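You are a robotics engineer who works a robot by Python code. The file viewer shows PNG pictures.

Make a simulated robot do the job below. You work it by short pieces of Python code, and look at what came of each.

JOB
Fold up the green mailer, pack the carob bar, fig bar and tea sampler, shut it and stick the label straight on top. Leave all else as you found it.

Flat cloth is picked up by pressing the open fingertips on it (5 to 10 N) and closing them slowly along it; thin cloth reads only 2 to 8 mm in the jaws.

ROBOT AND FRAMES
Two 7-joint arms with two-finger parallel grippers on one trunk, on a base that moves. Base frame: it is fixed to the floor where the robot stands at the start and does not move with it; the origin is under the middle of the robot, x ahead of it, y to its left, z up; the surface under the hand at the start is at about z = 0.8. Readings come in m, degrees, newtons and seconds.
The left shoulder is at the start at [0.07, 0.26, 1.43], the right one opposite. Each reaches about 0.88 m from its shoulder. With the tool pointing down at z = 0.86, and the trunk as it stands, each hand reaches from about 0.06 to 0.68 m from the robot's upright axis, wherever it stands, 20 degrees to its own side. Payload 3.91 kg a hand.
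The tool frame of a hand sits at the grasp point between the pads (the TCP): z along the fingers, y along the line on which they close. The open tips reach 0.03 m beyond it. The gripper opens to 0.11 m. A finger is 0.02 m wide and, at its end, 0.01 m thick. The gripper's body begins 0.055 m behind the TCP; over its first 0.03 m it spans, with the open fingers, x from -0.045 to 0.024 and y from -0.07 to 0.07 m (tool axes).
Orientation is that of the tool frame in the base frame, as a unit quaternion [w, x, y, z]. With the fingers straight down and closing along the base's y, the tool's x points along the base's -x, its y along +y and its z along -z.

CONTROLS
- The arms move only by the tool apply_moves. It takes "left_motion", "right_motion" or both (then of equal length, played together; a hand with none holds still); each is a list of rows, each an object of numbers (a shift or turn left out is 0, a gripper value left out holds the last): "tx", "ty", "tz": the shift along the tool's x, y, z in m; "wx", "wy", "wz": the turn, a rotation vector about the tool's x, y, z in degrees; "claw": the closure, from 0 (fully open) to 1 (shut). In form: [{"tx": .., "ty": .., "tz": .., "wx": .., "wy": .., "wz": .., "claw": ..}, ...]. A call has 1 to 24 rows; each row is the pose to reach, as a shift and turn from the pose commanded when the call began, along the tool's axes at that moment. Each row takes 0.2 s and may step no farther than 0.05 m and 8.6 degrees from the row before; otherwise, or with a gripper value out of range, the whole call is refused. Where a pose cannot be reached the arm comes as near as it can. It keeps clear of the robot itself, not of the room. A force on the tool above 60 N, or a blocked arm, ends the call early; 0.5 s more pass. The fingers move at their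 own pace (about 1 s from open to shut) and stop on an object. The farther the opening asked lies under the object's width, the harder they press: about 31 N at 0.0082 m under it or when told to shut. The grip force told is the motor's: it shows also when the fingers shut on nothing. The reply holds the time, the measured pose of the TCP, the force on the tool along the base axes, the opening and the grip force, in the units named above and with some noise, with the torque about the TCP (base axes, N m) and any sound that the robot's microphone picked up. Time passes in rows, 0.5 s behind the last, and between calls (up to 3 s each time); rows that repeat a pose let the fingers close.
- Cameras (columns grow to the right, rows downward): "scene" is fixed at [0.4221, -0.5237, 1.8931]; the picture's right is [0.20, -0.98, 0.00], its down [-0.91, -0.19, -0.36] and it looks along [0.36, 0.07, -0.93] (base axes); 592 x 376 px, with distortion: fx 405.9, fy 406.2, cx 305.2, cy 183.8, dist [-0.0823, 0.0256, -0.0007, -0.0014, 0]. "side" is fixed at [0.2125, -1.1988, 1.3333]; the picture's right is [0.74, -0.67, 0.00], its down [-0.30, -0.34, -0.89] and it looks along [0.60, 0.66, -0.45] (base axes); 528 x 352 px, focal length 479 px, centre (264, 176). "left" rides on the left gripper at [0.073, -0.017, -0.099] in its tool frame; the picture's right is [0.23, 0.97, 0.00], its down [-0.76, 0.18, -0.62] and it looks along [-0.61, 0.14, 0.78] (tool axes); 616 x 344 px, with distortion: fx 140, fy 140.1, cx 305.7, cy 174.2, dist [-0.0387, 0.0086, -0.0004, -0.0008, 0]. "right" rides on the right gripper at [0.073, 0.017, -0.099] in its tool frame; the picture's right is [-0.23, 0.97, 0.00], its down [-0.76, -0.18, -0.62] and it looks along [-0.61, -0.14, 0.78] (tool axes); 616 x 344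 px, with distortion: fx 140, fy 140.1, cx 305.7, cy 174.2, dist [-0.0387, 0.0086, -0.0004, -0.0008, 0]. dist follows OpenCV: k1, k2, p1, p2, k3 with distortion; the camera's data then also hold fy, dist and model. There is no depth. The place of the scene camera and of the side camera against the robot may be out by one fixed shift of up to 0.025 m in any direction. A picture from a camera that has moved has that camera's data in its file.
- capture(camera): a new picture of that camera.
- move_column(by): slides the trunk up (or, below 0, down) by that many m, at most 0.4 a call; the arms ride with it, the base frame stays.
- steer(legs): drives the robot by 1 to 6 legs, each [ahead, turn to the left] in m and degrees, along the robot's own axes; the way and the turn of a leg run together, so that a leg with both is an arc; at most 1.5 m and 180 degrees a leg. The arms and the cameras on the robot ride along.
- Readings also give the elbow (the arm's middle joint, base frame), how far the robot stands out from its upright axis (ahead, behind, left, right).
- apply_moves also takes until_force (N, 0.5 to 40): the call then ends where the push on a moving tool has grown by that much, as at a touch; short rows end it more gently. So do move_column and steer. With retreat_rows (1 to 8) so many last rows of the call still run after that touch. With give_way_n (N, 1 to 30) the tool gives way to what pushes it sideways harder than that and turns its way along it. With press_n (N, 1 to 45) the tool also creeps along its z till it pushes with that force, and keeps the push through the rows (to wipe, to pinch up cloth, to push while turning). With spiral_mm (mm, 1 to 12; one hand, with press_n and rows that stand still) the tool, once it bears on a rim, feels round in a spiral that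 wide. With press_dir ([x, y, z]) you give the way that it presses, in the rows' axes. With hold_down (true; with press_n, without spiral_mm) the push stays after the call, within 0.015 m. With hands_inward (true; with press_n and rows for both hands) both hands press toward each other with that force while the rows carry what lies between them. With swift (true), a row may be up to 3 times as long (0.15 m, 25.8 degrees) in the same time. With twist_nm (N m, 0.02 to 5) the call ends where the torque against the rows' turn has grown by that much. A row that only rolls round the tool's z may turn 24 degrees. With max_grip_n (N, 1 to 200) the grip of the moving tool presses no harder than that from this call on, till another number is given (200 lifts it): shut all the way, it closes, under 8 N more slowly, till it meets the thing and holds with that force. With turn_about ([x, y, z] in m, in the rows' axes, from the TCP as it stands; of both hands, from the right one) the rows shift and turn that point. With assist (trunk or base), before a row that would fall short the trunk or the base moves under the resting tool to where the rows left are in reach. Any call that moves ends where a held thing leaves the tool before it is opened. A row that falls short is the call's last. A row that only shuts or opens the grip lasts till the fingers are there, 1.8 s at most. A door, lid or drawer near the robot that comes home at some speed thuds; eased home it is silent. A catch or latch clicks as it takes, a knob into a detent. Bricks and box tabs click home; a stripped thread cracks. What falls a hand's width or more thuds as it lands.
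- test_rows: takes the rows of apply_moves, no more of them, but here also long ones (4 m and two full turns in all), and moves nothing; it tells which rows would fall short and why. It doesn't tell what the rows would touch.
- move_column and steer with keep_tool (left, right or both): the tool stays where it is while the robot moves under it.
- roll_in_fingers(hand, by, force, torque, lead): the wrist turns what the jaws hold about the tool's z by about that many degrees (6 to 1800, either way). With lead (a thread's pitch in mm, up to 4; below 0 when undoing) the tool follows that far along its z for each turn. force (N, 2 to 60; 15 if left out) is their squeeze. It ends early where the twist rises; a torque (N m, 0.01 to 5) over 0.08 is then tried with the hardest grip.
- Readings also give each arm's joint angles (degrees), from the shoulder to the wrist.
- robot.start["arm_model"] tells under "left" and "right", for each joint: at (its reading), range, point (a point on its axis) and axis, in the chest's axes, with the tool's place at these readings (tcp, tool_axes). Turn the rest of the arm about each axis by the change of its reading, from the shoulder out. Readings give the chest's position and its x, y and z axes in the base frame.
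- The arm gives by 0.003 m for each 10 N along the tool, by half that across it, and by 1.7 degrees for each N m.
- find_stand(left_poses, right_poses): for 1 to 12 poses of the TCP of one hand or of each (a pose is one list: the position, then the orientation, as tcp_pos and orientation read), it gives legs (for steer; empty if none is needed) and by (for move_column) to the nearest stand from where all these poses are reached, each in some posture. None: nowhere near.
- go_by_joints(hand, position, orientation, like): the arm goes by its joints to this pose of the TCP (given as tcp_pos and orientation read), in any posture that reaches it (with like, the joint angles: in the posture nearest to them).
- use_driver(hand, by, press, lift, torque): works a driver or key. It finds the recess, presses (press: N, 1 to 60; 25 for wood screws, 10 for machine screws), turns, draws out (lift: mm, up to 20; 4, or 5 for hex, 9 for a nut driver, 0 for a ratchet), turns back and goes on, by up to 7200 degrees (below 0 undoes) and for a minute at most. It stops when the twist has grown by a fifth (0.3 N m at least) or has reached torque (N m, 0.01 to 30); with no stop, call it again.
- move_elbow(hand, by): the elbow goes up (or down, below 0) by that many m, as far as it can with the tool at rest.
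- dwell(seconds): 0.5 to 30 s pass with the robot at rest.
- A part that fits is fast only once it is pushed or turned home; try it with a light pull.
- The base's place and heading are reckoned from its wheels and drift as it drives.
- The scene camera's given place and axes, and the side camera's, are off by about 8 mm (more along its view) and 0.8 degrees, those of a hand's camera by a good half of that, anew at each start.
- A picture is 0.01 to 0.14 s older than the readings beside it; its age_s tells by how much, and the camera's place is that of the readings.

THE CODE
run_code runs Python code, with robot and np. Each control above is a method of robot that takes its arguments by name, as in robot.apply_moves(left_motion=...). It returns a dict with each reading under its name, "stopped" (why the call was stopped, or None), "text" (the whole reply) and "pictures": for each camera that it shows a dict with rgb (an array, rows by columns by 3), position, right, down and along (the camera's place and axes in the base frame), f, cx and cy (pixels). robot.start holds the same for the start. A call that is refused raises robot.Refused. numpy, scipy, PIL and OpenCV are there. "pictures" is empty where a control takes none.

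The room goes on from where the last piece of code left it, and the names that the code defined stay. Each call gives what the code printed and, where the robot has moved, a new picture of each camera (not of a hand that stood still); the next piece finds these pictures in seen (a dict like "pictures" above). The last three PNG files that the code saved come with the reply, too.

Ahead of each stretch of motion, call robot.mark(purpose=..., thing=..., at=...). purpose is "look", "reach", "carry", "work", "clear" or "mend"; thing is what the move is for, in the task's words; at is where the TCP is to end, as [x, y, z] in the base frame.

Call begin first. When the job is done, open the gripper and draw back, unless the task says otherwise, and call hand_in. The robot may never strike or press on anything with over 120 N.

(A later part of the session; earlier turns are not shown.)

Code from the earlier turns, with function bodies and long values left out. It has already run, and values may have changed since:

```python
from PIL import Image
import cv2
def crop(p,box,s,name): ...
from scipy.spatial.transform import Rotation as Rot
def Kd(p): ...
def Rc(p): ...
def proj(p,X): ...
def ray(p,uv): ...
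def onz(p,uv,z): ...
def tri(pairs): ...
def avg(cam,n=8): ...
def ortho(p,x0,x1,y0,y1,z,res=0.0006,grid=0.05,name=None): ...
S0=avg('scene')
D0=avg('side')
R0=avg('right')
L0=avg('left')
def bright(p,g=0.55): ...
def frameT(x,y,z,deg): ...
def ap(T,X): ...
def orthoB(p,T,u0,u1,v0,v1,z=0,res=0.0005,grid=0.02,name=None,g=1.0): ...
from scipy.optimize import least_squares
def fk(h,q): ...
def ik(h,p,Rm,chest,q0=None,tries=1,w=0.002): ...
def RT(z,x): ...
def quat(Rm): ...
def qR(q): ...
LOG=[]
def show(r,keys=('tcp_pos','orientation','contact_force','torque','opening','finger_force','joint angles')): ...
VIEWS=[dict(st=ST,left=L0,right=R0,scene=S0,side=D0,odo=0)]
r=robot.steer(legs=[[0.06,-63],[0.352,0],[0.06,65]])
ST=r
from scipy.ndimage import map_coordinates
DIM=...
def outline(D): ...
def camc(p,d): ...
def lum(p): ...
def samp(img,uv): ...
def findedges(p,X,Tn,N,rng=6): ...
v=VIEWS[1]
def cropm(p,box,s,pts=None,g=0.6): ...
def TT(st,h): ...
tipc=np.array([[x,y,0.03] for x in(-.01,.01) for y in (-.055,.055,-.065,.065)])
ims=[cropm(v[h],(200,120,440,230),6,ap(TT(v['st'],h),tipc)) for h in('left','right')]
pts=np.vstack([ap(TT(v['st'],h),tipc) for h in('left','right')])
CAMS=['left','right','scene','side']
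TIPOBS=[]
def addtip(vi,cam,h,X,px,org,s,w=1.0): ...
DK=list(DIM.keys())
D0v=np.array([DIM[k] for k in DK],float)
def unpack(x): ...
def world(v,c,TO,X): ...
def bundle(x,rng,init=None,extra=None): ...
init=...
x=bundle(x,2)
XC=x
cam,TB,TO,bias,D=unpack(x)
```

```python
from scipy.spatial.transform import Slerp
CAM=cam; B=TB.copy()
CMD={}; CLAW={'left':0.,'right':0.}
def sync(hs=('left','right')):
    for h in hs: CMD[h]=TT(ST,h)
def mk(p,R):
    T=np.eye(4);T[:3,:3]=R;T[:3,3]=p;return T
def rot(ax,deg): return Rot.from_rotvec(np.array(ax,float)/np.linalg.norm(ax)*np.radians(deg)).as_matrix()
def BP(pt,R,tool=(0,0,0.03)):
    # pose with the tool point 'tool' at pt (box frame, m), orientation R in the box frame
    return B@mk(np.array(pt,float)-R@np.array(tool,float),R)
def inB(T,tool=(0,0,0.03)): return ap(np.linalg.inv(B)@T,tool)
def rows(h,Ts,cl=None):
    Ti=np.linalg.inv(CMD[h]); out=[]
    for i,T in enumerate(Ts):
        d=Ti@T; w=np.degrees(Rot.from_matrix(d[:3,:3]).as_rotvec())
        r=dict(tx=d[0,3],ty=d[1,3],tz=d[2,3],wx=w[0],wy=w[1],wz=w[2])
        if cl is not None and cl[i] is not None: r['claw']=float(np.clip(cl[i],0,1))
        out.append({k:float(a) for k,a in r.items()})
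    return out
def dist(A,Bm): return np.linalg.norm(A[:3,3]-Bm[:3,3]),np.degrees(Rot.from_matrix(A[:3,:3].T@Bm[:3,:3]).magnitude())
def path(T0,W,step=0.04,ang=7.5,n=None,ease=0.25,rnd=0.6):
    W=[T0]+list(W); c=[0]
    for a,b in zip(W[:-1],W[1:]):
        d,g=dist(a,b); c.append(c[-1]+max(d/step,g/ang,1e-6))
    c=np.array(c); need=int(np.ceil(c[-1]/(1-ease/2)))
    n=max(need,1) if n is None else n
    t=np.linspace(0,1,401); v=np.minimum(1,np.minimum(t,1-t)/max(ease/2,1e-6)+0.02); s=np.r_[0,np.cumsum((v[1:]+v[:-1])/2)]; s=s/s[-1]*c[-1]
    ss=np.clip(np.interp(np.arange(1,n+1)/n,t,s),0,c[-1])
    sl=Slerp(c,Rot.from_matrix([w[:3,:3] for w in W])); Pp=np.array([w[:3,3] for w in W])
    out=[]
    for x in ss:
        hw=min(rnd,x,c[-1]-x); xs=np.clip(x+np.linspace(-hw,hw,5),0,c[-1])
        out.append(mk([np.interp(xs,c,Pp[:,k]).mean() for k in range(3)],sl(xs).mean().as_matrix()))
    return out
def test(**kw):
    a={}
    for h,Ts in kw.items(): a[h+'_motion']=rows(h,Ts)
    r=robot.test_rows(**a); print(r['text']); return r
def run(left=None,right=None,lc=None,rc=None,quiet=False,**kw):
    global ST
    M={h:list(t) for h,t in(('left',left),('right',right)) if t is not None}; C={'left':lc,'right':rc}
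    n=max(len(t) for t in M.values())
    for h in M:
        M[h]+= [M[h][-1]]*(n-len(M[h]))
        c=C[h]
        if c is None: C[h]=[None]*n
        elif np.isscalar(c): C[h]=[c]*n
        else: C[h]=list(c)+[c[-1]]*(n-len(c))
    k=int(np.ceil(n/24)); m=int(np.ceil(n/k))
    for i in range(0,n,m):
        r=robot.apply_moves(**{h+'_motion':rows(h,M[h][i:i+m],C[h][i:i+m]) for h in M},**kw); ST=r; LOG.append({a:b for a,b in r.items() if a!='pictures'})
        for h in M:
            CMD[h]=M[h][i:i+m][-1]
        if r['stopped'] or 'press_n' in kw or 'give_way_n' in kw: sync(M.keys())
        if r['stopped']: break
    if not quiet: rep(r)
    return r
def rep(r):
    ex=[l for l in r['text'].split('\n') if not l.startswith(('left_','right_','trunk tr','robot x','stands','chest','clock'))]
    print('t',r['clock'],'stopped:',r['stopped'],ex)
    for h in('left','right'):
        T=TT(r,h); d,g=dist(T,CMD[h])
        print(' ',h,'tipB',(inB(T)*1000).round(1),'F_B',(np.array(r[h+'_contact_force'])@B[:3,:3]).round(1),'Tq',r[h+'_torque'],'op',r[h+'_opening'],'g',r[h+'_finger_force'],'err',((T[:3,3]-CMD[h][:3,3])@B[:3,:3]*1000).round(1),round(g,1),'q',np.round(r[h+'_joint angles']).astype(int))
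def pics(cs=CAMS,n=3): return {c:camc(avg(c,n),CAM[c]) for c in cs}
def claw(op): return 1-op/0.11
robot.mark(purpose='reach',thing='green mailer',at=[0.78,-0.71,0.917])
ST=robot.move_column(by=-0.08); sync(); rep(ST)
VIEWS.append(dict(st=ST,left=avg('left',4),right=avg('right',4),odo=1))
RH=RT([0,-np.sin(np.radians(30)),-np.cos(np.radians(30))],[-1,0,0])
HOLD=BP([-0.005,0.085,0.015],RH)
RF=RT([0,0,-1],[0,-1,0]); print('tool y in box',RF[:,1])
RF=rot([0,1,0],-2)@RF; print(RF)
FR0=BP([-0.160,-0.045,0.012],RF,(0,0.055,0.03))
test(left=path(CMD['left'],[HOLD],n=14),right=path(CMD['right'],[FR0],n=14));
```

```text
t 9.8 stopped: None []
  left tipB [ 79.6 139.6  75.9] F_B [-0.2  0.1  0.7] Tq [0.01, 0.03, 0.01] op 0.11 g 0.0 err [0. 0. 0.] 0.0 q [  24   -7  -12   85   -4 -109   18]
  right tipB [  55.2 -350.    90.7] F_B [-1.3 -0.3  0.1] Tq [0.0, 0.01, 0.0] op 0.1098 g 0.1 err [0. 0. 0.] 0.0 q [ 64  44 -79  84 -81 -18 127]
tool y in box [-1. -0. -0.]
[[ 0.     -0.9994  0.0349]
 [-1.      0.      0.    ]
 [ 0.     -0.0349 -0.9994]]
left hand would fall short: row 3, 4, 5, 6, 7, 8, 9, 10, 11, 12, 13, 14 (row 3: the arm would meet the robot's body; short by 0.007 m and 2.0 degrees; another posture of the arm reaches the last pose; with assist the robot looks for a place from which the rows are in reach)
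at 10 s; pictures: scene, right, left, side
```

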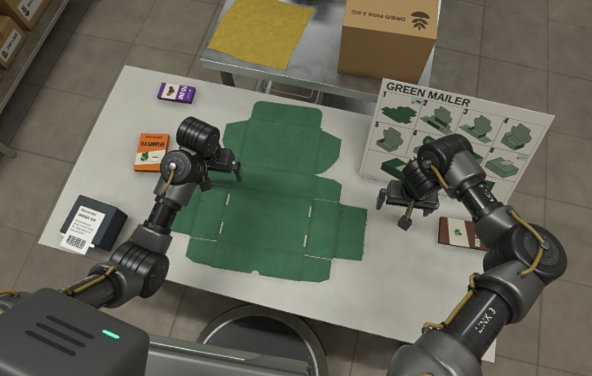

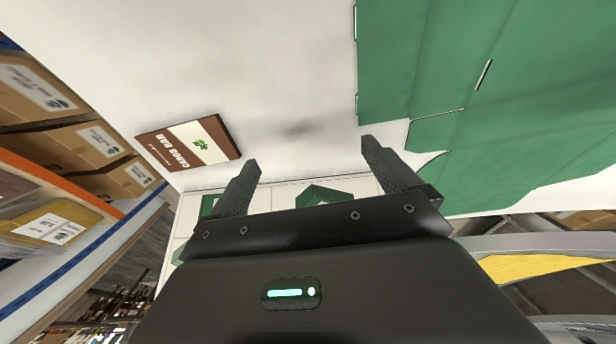

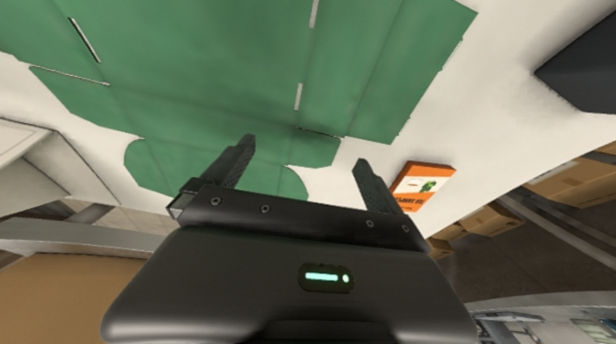

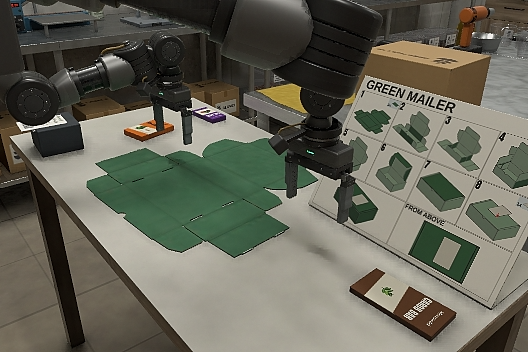

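```python
def chestT(): 
    T=np.eye(4);T[:3,:3]=np.array(ST['chest axes']).T;T[:3,3]=ST['chest position'];return T
def family(h,T,q0,j=2,vals=None):
    ch=chestT(); pc=(T[:3,3]-ch[:3,3])@ch[:3,:3]; Rl=ch[:3,:3].T@T[:3,:3]; q=np.array(q0,float); out=[]
    for v in vals:
        def f(q):
            a,b,_=fk(h,q); return np.r_[(a-pc)*1000,np.degrees(Rot.from_matrix(b.T@Rl).as_rotvec())*3,(q[j]-v)]
        s=least_squares(f,q); q=s.x; out.append(q); print(q.round(0),round(np.linalg.norm(s.fun),1),ap(ch,fk(h,q)[2][3]).round(2))
    return out
family('left',CMD['left'],ST['left_joint angles'],vals=range(-12,-110,-12)); print()
family('left',HOLD,[60,23,-85,86,-66,-18,55],vals=range(-110,20,15));
```

```text
[  24.   -7.  -12.   85.   -5. -109.   18.] 0.0 [ 0.49 -0.16  1.02]
[  26.   -3.  -24.   84.   23. -110.    2.] 0.0 [ 0.5  -0.13  1.02]
[  30.   -0.  -36.   80.   50. -112.  -15.] 0.0 [ 0.52 -0.12  1.03]
[  36.    2.  -48.   74.   74. -118.  -31.] 0.0 [ 0.54 -0.11  1.05]
[  42.    3.  -60.   67.   92. -127.  -41.] 0.0 [ 0.57 -0.1   1.08]
[  47.    4.  -72.   61.  104. -137.  -46.] 0.0 [ 0.59 -0.1   1.1 ]
[  52.    5.  -84.   57.  112. -148.  -47.] 0.0 [ 0.61 -0.1   1.12]
[  56.    4.  -96.   52.  119. -159.  -46.] 0.0 [ 0.62 -0.1   1.14]
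[  60.    3. -108.   48.  124. -170.  -44.] 0.0 [ 0.63 -0.1   1.15]

[  65.   27. -110.   90.  -32.   -6.  144.] 0.0 [0.61 0.05 1.19]
[ 57.  29. -95.  89. -42.  -9. 137.] 0.0 [0.59 0.06 1.16]
[ 49.  29. -80.  88. -52. -14. 131.] 0.0 [0.56 0.06 1.13]
[ 41.  27. -65.  86. -61. -19. 125.] 0.0 [0.54 0.05 1.09]
[ 34.  23. -50.  84. -71. -26. 119.] 0.0 [0.52 0.02 1.06]
[ 28.  17. -35.  82. -80. -34. 113.] 0.0 [ 0.5  -0.01  1.04]
[ 24.  10. -20.  79. -89. -44. 108.] 0.0 [ 0.48 -0.04  1.02]
[ 22.   3.  -5.  76. -98. -55. 104.] 0.0 [ 0.47 -0.09  1.01]
[  22.   -5.   10.   72. -108.  -67.  101.] 0.0 [ 0.48 -0.13  1.01]
at 10 s; pictures: none, as the robot has not moved
```

```python
def jsim(h,q1,n=11):
    q0=np.array(ST[h+'_joint angles']); ch=chestT()
    for s in np.linspace(0,1,n):
        a,b,pts=fk(h,q0+(np.array(q1)-q0)*s); T=ch@mk(a,b)
        print((inB(T)*1000).round(0),T[:3,2].round(2),ap(ch,pts[3]).round(2))
H1=BP([-0.005,0.095,0.05],RH)
q,e,m=ik('left',H1,None,None) if False else ik('left',H1[:3,3],H1[:3,:3],chestT(),q0=[55,29,-90,89,-45,-10,135])
print(q,e); jsim('left',q)
robot.mark(purpose='reach',thing='green mailer',at=H1[:3,3].tolist())
ST=robot.go_by_joints(hand='left',position=H1[:3,3].tolist(),orientation=quat(H1[:3,:3]),like=q.tolist()); CMD['left']=H1; rep(ST)
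VIEWS.append(dict(st=ST,left=avg('left',4),odo=1))
test(left=path(CMD['left'],[HOLD],n=14),right=path(CMD['right'],[FR0],n=14));
```

```text
[ 57.3879  31.8914 -89.258   94.796  -48.8051 -10.6737 139.6158] 1.6364350708179048e-05
[ 80. 141.  76.] [ 0.  0. -1.] [ 0.49 -0.15  1.02]
[136. 133. 105.] [ 0.25  0.06 -0.97] [ 0.51 -0.13  1.03]
[179. 113. 136.] [ 0.47  0.06 -0.88] [ 0.52 -0.11  1.04]
[204.  84. 162.] [ 0.62 -0.01 -0.79] [ 0.54 -0.09  1.05]
[212.  53. 177.] [ 0.7  -0.12 -0.7 ] [ 0.55 -0.06  1.06]
[203.  24. 179.] [ 0.71 -0.25 -0.65] [ 0.56 -0.04  1.08]
[179.   5. 165.] [ 0.66 -0.38 -0.65] [ 0.57 -0.02  1.09]
[144.   1. 140.] [ 0.55 -0.48 -0.68] [0.58 0.01 1.11]
[100.  15. 108.] [ 0.4  -0.53 -0.75] [0.58 0.03 1.13]
[50. 47. 76.] [ 0.22 -0.54 -0.82] [0.58 0.05 1.15]
[-5. 95. 50.] [ 0.02 -0.5  -0.87] [0.58 0.08 1.17]
t 12.8 stopped: None []
  left tipB [-5.4 93.6 50.6] F_B [-0.1  0.2 -0.4] Tq [0.01, 0.01, 0.02] op 0.11 g 0.1 err [-0.4 -1.4  0.6] 0.1 q [ 55  32 -86  95 -51 -12 138]
  right tipB [  54.7 -350.8   90.9] F_B [-0.7  0.1 -0.5] Tq [-0.02, -0.02, -0.01] op 0.1098 g 0.0 err [-0.4 -0.8  0.2] 0.0 q [ 64  44 -79  84 -81 -18 127]
every row is in reach
at 13 s; pictures: scene, left, side
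```

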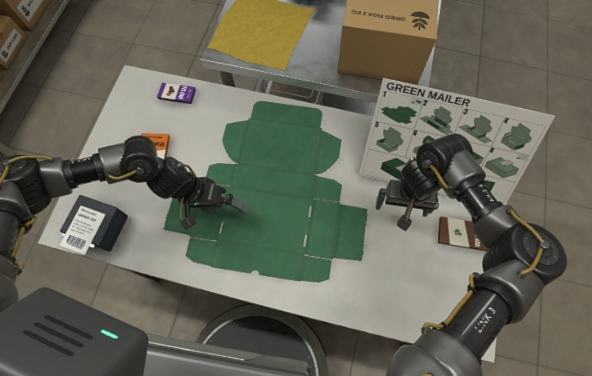

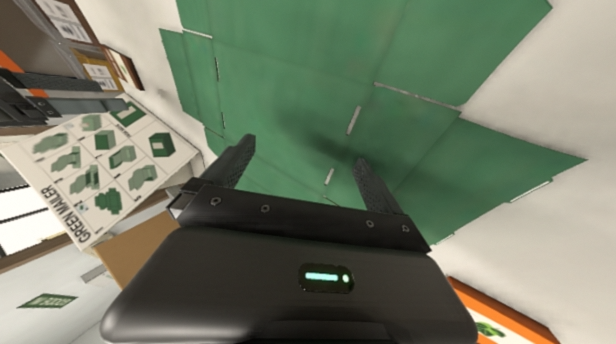

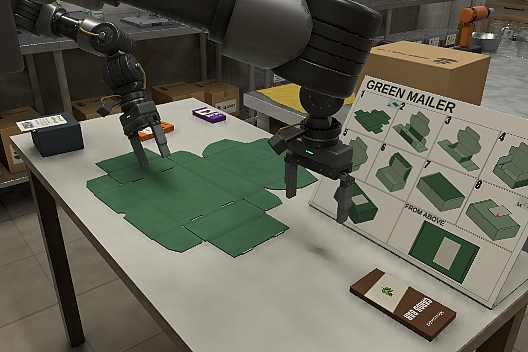

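```python
robot.mark(purpose='reach',thing='green mailer',at=FR0[:3,3].tolist())
HOLD=BP([-0.005,0.085,0.012],RH)
Lp=path(CMD['left'],[HOLD],n=16,ease=1.0)
Rp=path(CMD['right'],[BP([-0.160,-0.07,0.04],RF,(0,0.055,0.03)),FR0],n=16)
print([np.round(dist(a,b),3) for a,b in zip(Rp[:-1],Rp[1:])][5])
r=run(left=Lp,right=Rp,lc=1.0)
VIEWS.append(dict(st=ST,left=avg('left',4),right=avg('right',4),odo=1))
x=bundle(XC,3); x=bundle(x,2); cam,TB,TO,bias,D=unpack(x); print(x[24:35])
for c in CAMS: print(c,cam[c][:3]*1000,np.degrees(cam[c][3:]))
```

```text
[0.025 6.878]
t 16.5 stopped: None ["left joints allow a turn about the tool's z of: [330.0, -50.0]", "right joints allow a turn about the tool's z of: [80.0, -280.0]"]
  left tipB [-5.4 84.6 11.1] F_B [ 0.4 -0.4 -0.4] Tq [-0.03, 0.0, -0.01] op 0.0 g 24.6 err [-0.3 -0.4 -0.9] 0.1 q [ 52  29 -87  88 -47 -11 133]
  right tipB [-104.7  -46.1   11.8] F_B [-0.7 -0.4 -0.8] Tq [-0.02, -0.04, -0.01] op 0.1098 g 0.1 err [ 0.4 -1.1 -2.1] 0.2 q [  68    5 -115  100  -67  -28   96]
[(0, 'left', 46, 0.17), (0, 'right', 44, 0.11), (0, 'scene', 106, 0.07), (0, 'side', 115, 0.06), (1, 'left', 55, 0.13), (1, 'right', 38, 0.23), (1, 'scene', 116, 0.08), (1, 'side', 111, 0.06), (2, 'left', 34, 0.11), (2, 'right', 34, 0.27), (3, 'left', 37, 0.29), (4, 'left', 23, 0.29), (4, 'right', 21, 0.14)]
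tips [[0.3, 0.0], [-0.1, -0.3], [0.2, -0.0], [0.6, 0.5], [-1.1, -0.5], [0.1, -0.1], [-1.4, 0.7], [-0.2, 0.2], [-0.1, -0.2], [1.6, -1.2], [0.2, -0.1], [0.5, -1.0], [-0.3, 0.0], [0.7, 0.1], [-0.7, -0.2], [0.1, 0.1]]
[(0, 'left', 46, 0.14), (0, 'right', 45, 0.13), (0, 'scene', 106, 0.06), (0, 'side', 114, 0.06), (1, 'left', 55, 0.13), (1, 'right', 38, 0.24), (1, 'scene', 116, 0.07), (1, 'side', 112, 0.06), (2, 'left', 34, 0.09), (2, 'right', 34, 0.27), (3, 'left', 37, 0.31), (4, 'left', 25, 0.32), (4, 'right', 21, 0.14)]
tips [[0.3, 0.0], [-0.1, -0.3], [0.2, -0.0], [0.6, 0.5], [-1.2, -0.5], [0.1, -0.1], [-1.4, 0.7], [-0.1, 0.2], [-0.1, -0.2], [1.6, -1.3], [0.2, -0.1], [0.5, -1.0], [-0.3, 0.0], [0.7, 0.1], [-0.7, -0.2], [0.1, 0.1]]
[ 0.7079 -0.363   0.7995  2.3592  0.0053  0.0009 -0.142  -0.0028 -0.1378  0.0164 -0.3637]
left [-0.2639 -1.2818 -2.5356] [-0.0427  0.2843  0.3281]
right [-1.6126 -0.6463  1.4079] [0.1551 0.1443 0.0022]
scene [14.6755  1.5542 11.4128] [ 0.481   0.2152 -0.251 ]
side [ 8.1517  8.4534 -7.632 ] [-0.0837  0.5913  0.7954]
at 17 s; pictures: scene, right, left, side
```

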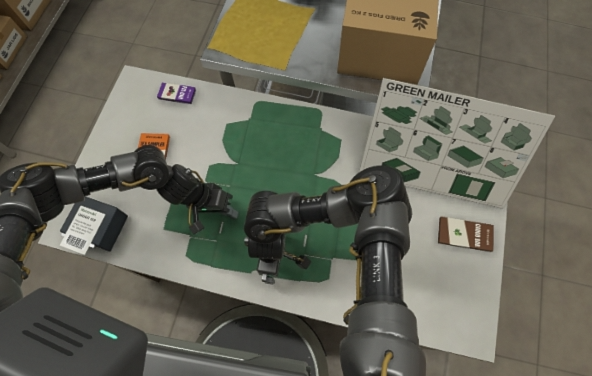

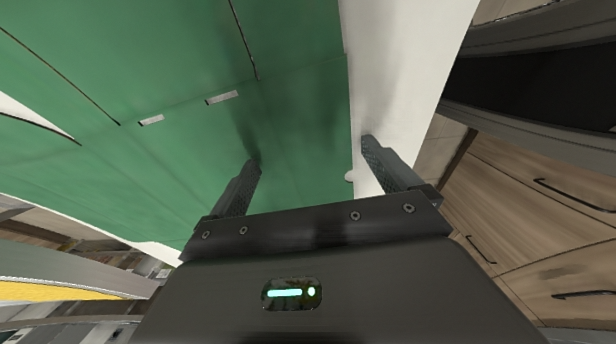

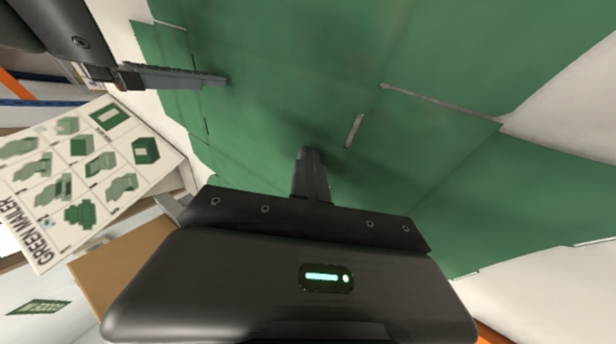

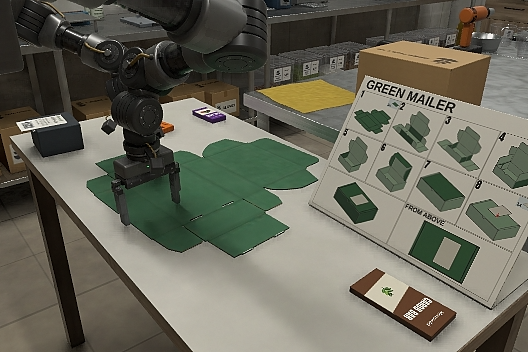

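```python
XC=x;CAM=cam;B=TB.copy();DIM=D
def dirT(h,vB): return (CMD[h][:3,:3].T@B[:3,:3]@np.array(vB,float)).tolist()
def shift(T,vB):
    T=T.copy();T[:3,3]+=B[:3,:3]@np.array(vB,float);return T
robot.mark(purpose='work',thing='green mailer',at=shift(CMD['left'],[0,0,-0.005])[:3,3].tolist())
r=run(left=[CMD['left']]*4,press_n=14,hold_down=True,press_dir=dirT('left',[0,0,-1]))
robot.mark(purpose='reach',thing='green mailer',at=shift(CMD['right'],[0,0,-0.009])[:3,3].tolist())
r=run(right=[shift(CMD['right'],[0,0,-z]) for z in np.r_[0.002,0.004,np.arange(0.005,0.0161,0.0007)]],until_force=2.0)
print(inB(TT(ST,'right'),(0,.055,.03))*1000, inB(TT(ST,'left'),(0,.01,.03))*1000)
p=pics(['right'])['right']
Image.fromarray(cropm(p,(290,60,440,200),8,ap(B,[[-.1527,v,0] for v in np.arange(-.12,.12,.01)]))).save('a.png')
```

```text
t 17.5 stopped: None ["left joints allow a turn about the tool's z of: [330.0, -50.0]"]
  left tipB [-3.9 85.5  6.8] F_B [-2.2  1.6 13.5] Tq [-0.05, 0.04, -0.02] op 0.0 g 24.1 err [0. 0. 0.] 0.0 q [ 52  28 -87  87 -47 -11 132]
  right tipB [-105.3  -45.8   10. ] F_B [ 0.2  0.3 -0.1] Tq [0.0, 0.0, -0.02] op 0.1098 g 0.1 err [-1.5 -1.7 -1.9] 0.3 q [  68    5 -115  100  -67  -29   96]
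t 20.1 stopped: stopped in row 10 (right hand): the force on the tool changed by as much as was asked; the commanded pose now lies on the row's line, as far along as the tool got ["right joints allow a turn about the tool's z of: [80.0, -280.0]", "stopped in row 10 (right hand): the force on the tool changed by as much as was asked; the commanded pose now lies on the row's line, as far along as the tool got"]
  left tipB [-3.8 85.4  6.9] F_B [-2.5  1.8 13.5] Tq [-0.04, 0.08, -0.03] op 0.0 g 24.3 err [ 0.1 -0.1  0.1] 0.0 q [ 52  28 -87  87 -47 -11 132]
  right tipB [-103.4  -43.9    3. ] F_B [-0.1 -0.4  0. ] Tq [0.03, 0.07, 0.03] op 0.1098 g 0.1 err [0. 0. 0.] 0.0 q [  67    5 -116   99  -66  -29   94]
[-158.4089  -43.6289    1.1679] [-3.7419 93.989   1.8884]
at 20 s; pictures: scene, right, side, a.png
```

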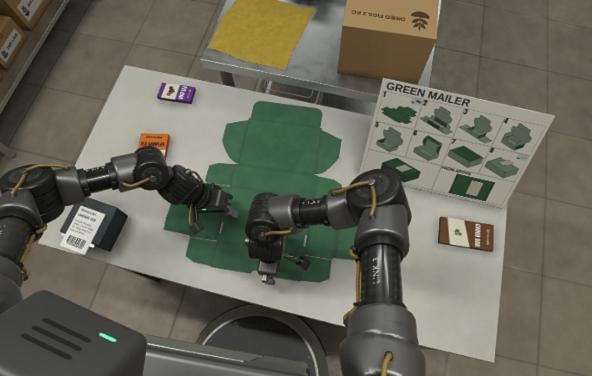

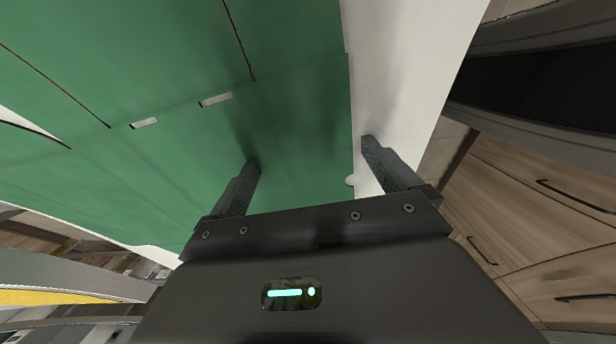

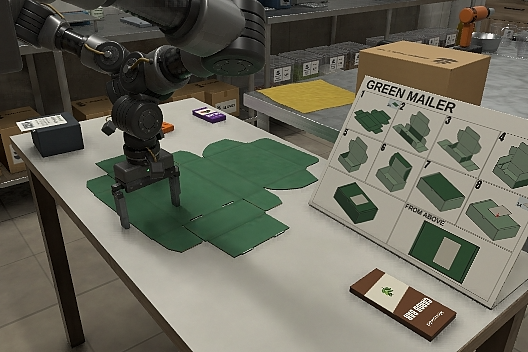

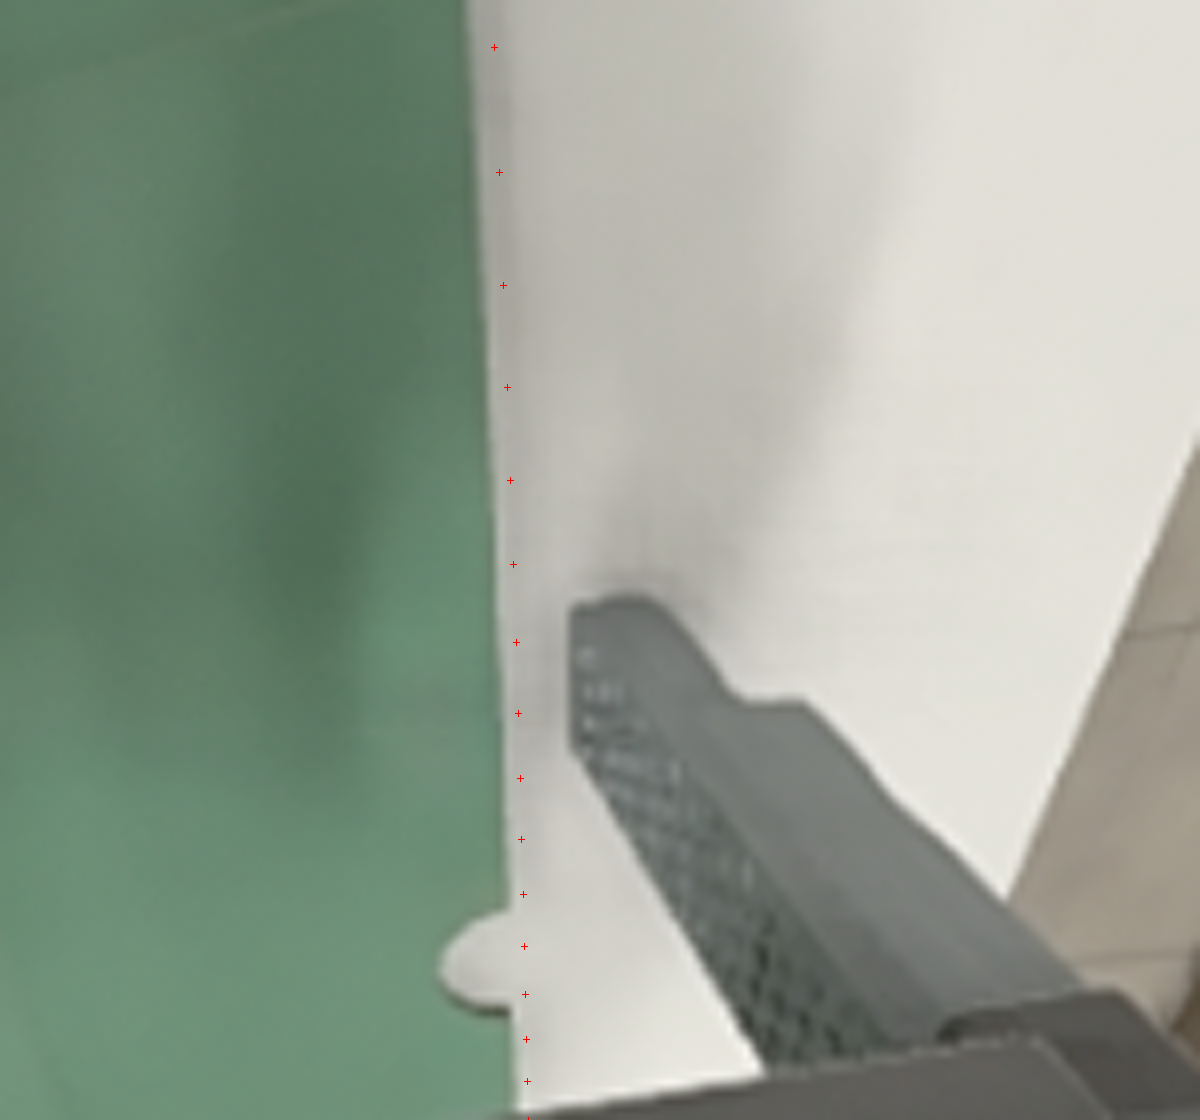

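```python
B[2,3]=0.8015
T0=CMD['right']
robot.mark(purpose='reach',thing='green mailer',at=shift(T0,[0.0085,0,0])[:3,3].tolist())
r=run(right=[shift(T0,[u,0,-0.0005]) for u in (0.003,0.006,0.0075,0.0085,0.0085,0.0085)])
print(inB(TT(ST,'right'),(0,.055,.03))*1000)
p=pics(['right'])['right']
Image.fromarray(cropm(p,(290,60,440,200),8,ap(B,[[-.1527,v,0] for v in np.arange(-.12,.12,.01)]))).save('a.png')
```

```text
t 21.3 stopped: None ["right joints allow a turn about the tool's z of: [80.0, -280.0]"]
  left tipB [-3.7 85.4  4.8] F_B [-1.7  1.4 14.6] Tq [-0.05, 0.04, -0.01] op 0.0 g 24.5 err [ 0.1 -0.1  0. ] 0.2 q [ 52  28 -87  87 -47 -11 132]
  right tipB [-97.2 -43.6   1.1] F_B [-1.7  0.1  1.7] Tq [-0.02, 0.2, 0.01] op 0.1098 g 0.1 err [-2.3  0.2  0.7] 0.1 q [  67    5 -115   98  -66  -28   93]
[-152.1476  -43.3419   -0.7486]
at 21 s; pictures: scene, right, side, a.png
```

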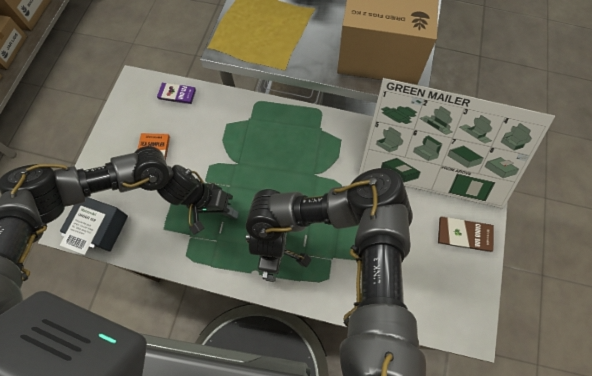

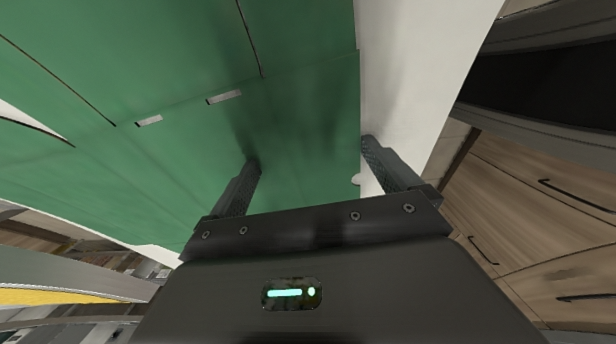

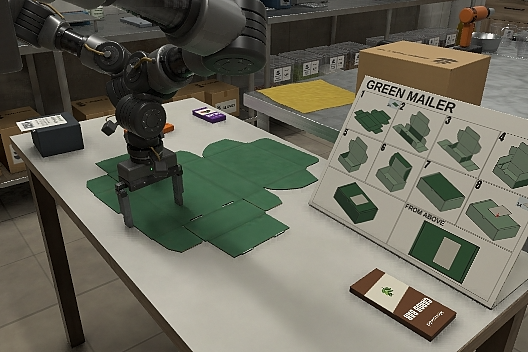

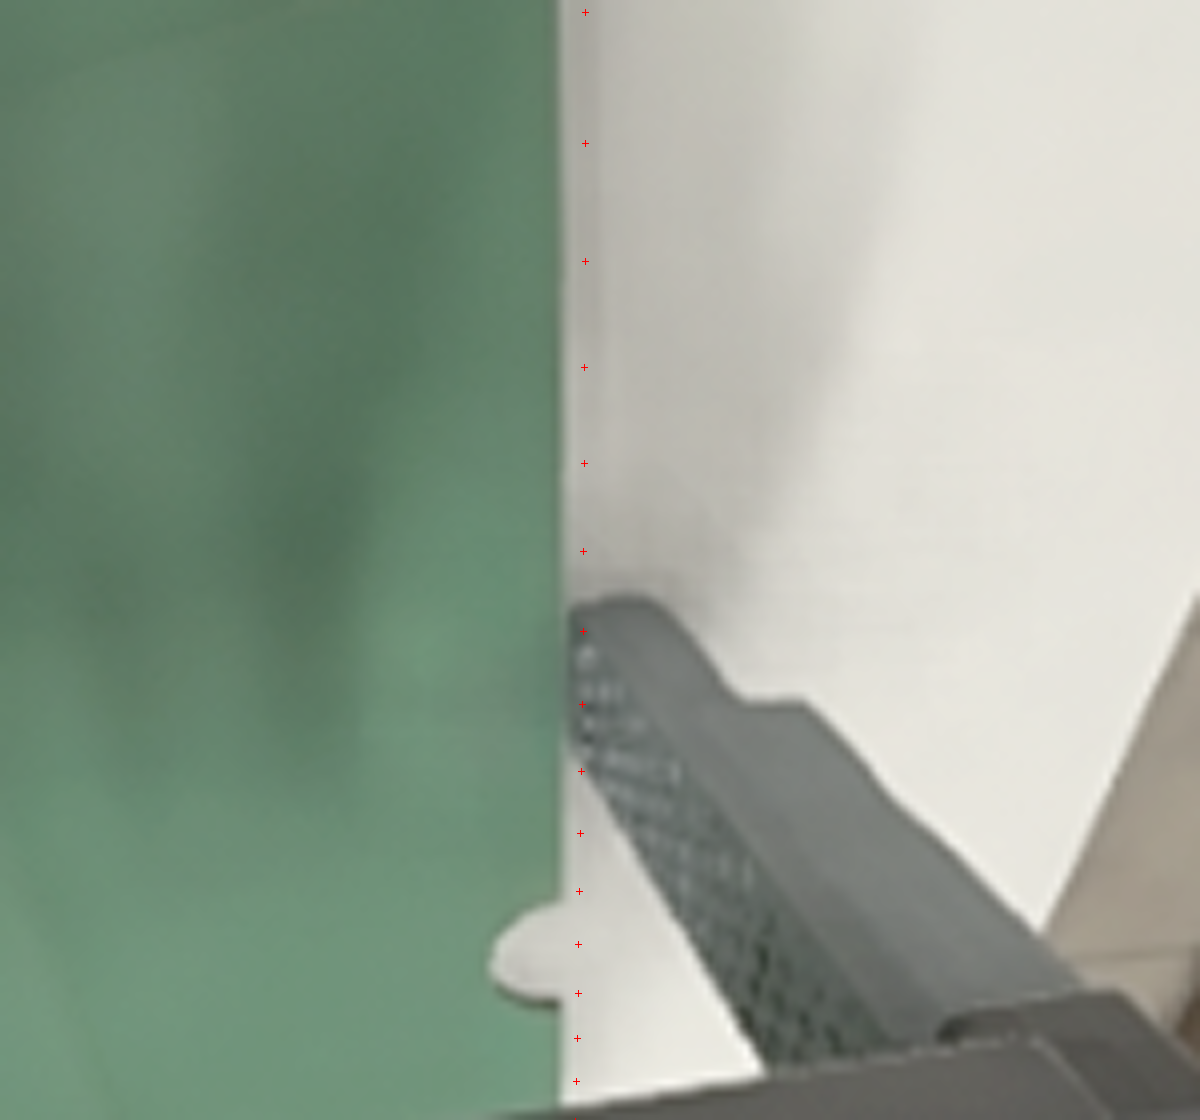

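```python
T0=CMD['right']
r=run(right=[shift(T0,[u,0,0]) for u in (0.001,0.0018,0.0024,0.0024,0.0024,0.0024)])
print(inB(TT(ST,'right'),(0,.055,.03))*1000)
p=pics(['right'])['right']
Image.fromarray(cropm(p,(320,100,410,180),12)).save('a.png')
```

```text
t 22.6 stopped: None ["right joints allow a turn about the tool's z of: [80.0, -280.0]"]
  left tipB [-3.4 85.3  4.9] F_B [-0.8  1.4 13.8] Tq [-0.04, 0.05, 0.0] op 0.0 g 24.5 err [ 0.4 -0.1  0.1] 0.2 q [ 52  28 -87  87 -47 -11 132]
  right tipB [-95.  -44.9   0.5] F_B [-5.4 -1.2  0.2] Tq [0.01, 0.26, 0.06] op 0.1098 g 0.4 err [-2.3 -1.2  0.1] 0.3 q [  67    5 -115   97  -66  -28   92]
[-149.9372  -44.8472   -1.1209]
at 23 s; pictures: scene, side, a.png
```

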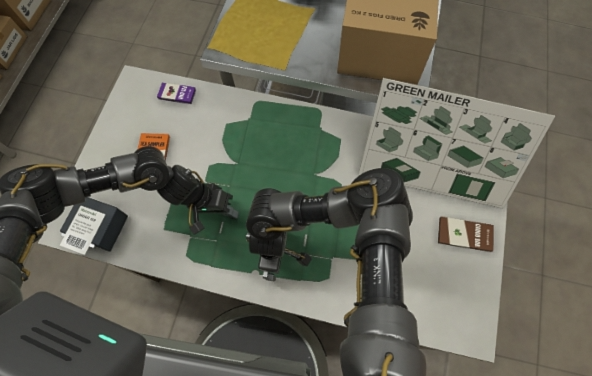

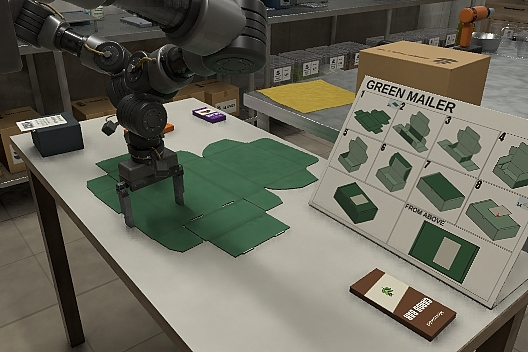

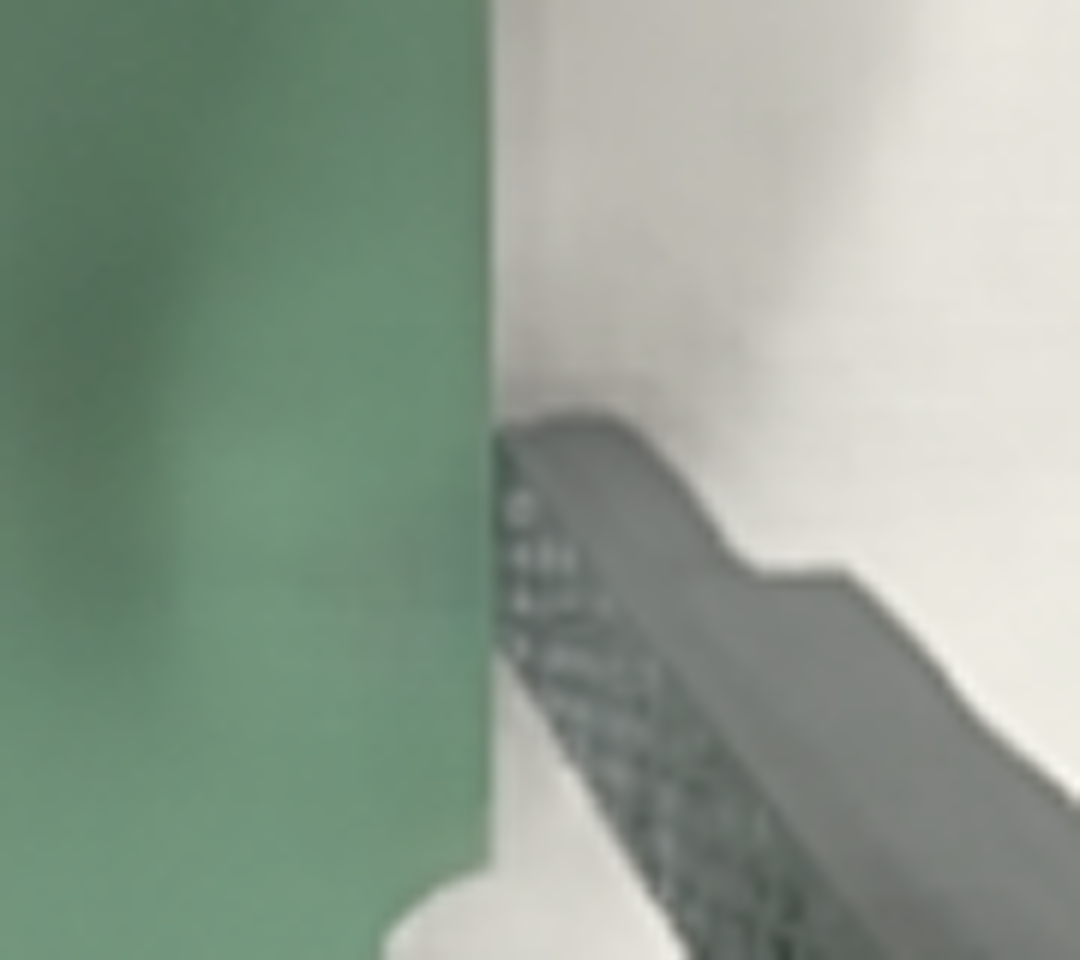

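```python
TF0=CMD['right'].copy(); Rw=0.073
def arc(phi,dr=0): 
    a=np.radians(phi); return shift(TF0,[Rw-(Rw-dr)*np.cos(a),0,(Rw-dr)*np.sin(a)])
robot.mark(purpose='work',thing='green mailer',at=arc(36)[:3,3].tolist())
r=run(right=[arc(a,0.0002) for a in (1.5,4,7,10,14,18,22,26,30,33,36,36,36)])
print(inB(TT(ST,'right'),(0,.055,.03))*1000)
```

```text
t 26.0 stopped: None ["right joints allow a turn about the tool's z of: [80.0, -280.0]"]
  left tipB [-1.8 86.6  4.2] F_B [-0.7  2.1 14.1] Tq [-0.05, -0.01, 0.01] op 0.0 g 23.8 err [ 1.9  1.1 -0.6] 0.2 q [ 52  28 -87  87 -47 -11 132]
  right tipB [-79.  -42.5  42.4] F_B [ 1.  -0.1 -0.9] Tq [-0.03, 0.01, 0.0] op 0.1098 g 0.0 err [-0.7  1.3 -0.8] 0.4 q [  72    6 -112  102  -70  -25   96]
[-133.9078  -42.2885   40.2469]
at 26 s; pictures: scene, right, side
```

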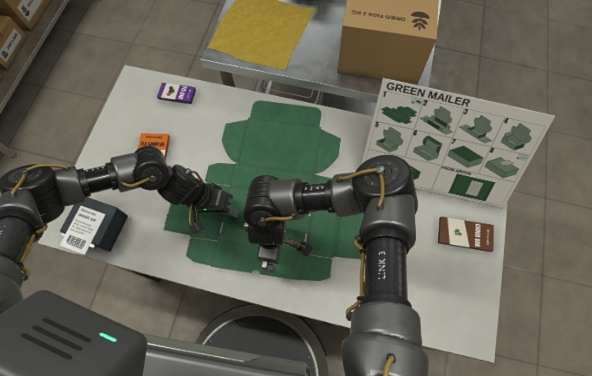

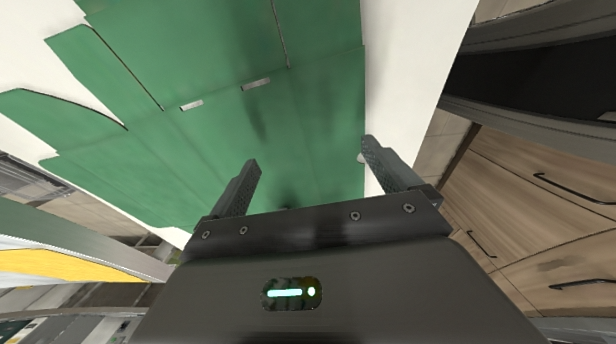

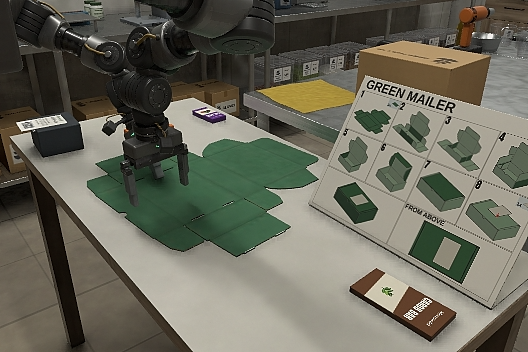

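```python
PP=pics(n=4)
Sd0=camc(VIEWS[1]['side'],CAM['side'])
a=cropm(Sd0,(80,160,230,265),6,g=1); b=cropm(PP['side'],(80,160,230,265),6,g=1)
Image.fromarray(np.vstack([a,b])).save('a.png')
df=np.clip(128+3*(lum(PP['side'])-lum(Sd0)),0,255).astype(np.uint8)
Image.fromarray(cv2.resize(df[125:270,70:330],None,fx=5,fy=5,interpolation=cv2.INTER_CUBIC)).save('b.png')
X,Tn,N=outline(DIM)
Image.fromarray(cropm(PP['right'],(150,0,450,200),5,ap(B,X),g=0.8)).save('c.png')
```

```text
at 26 s; pictures: a.png, b.png, c.png
```

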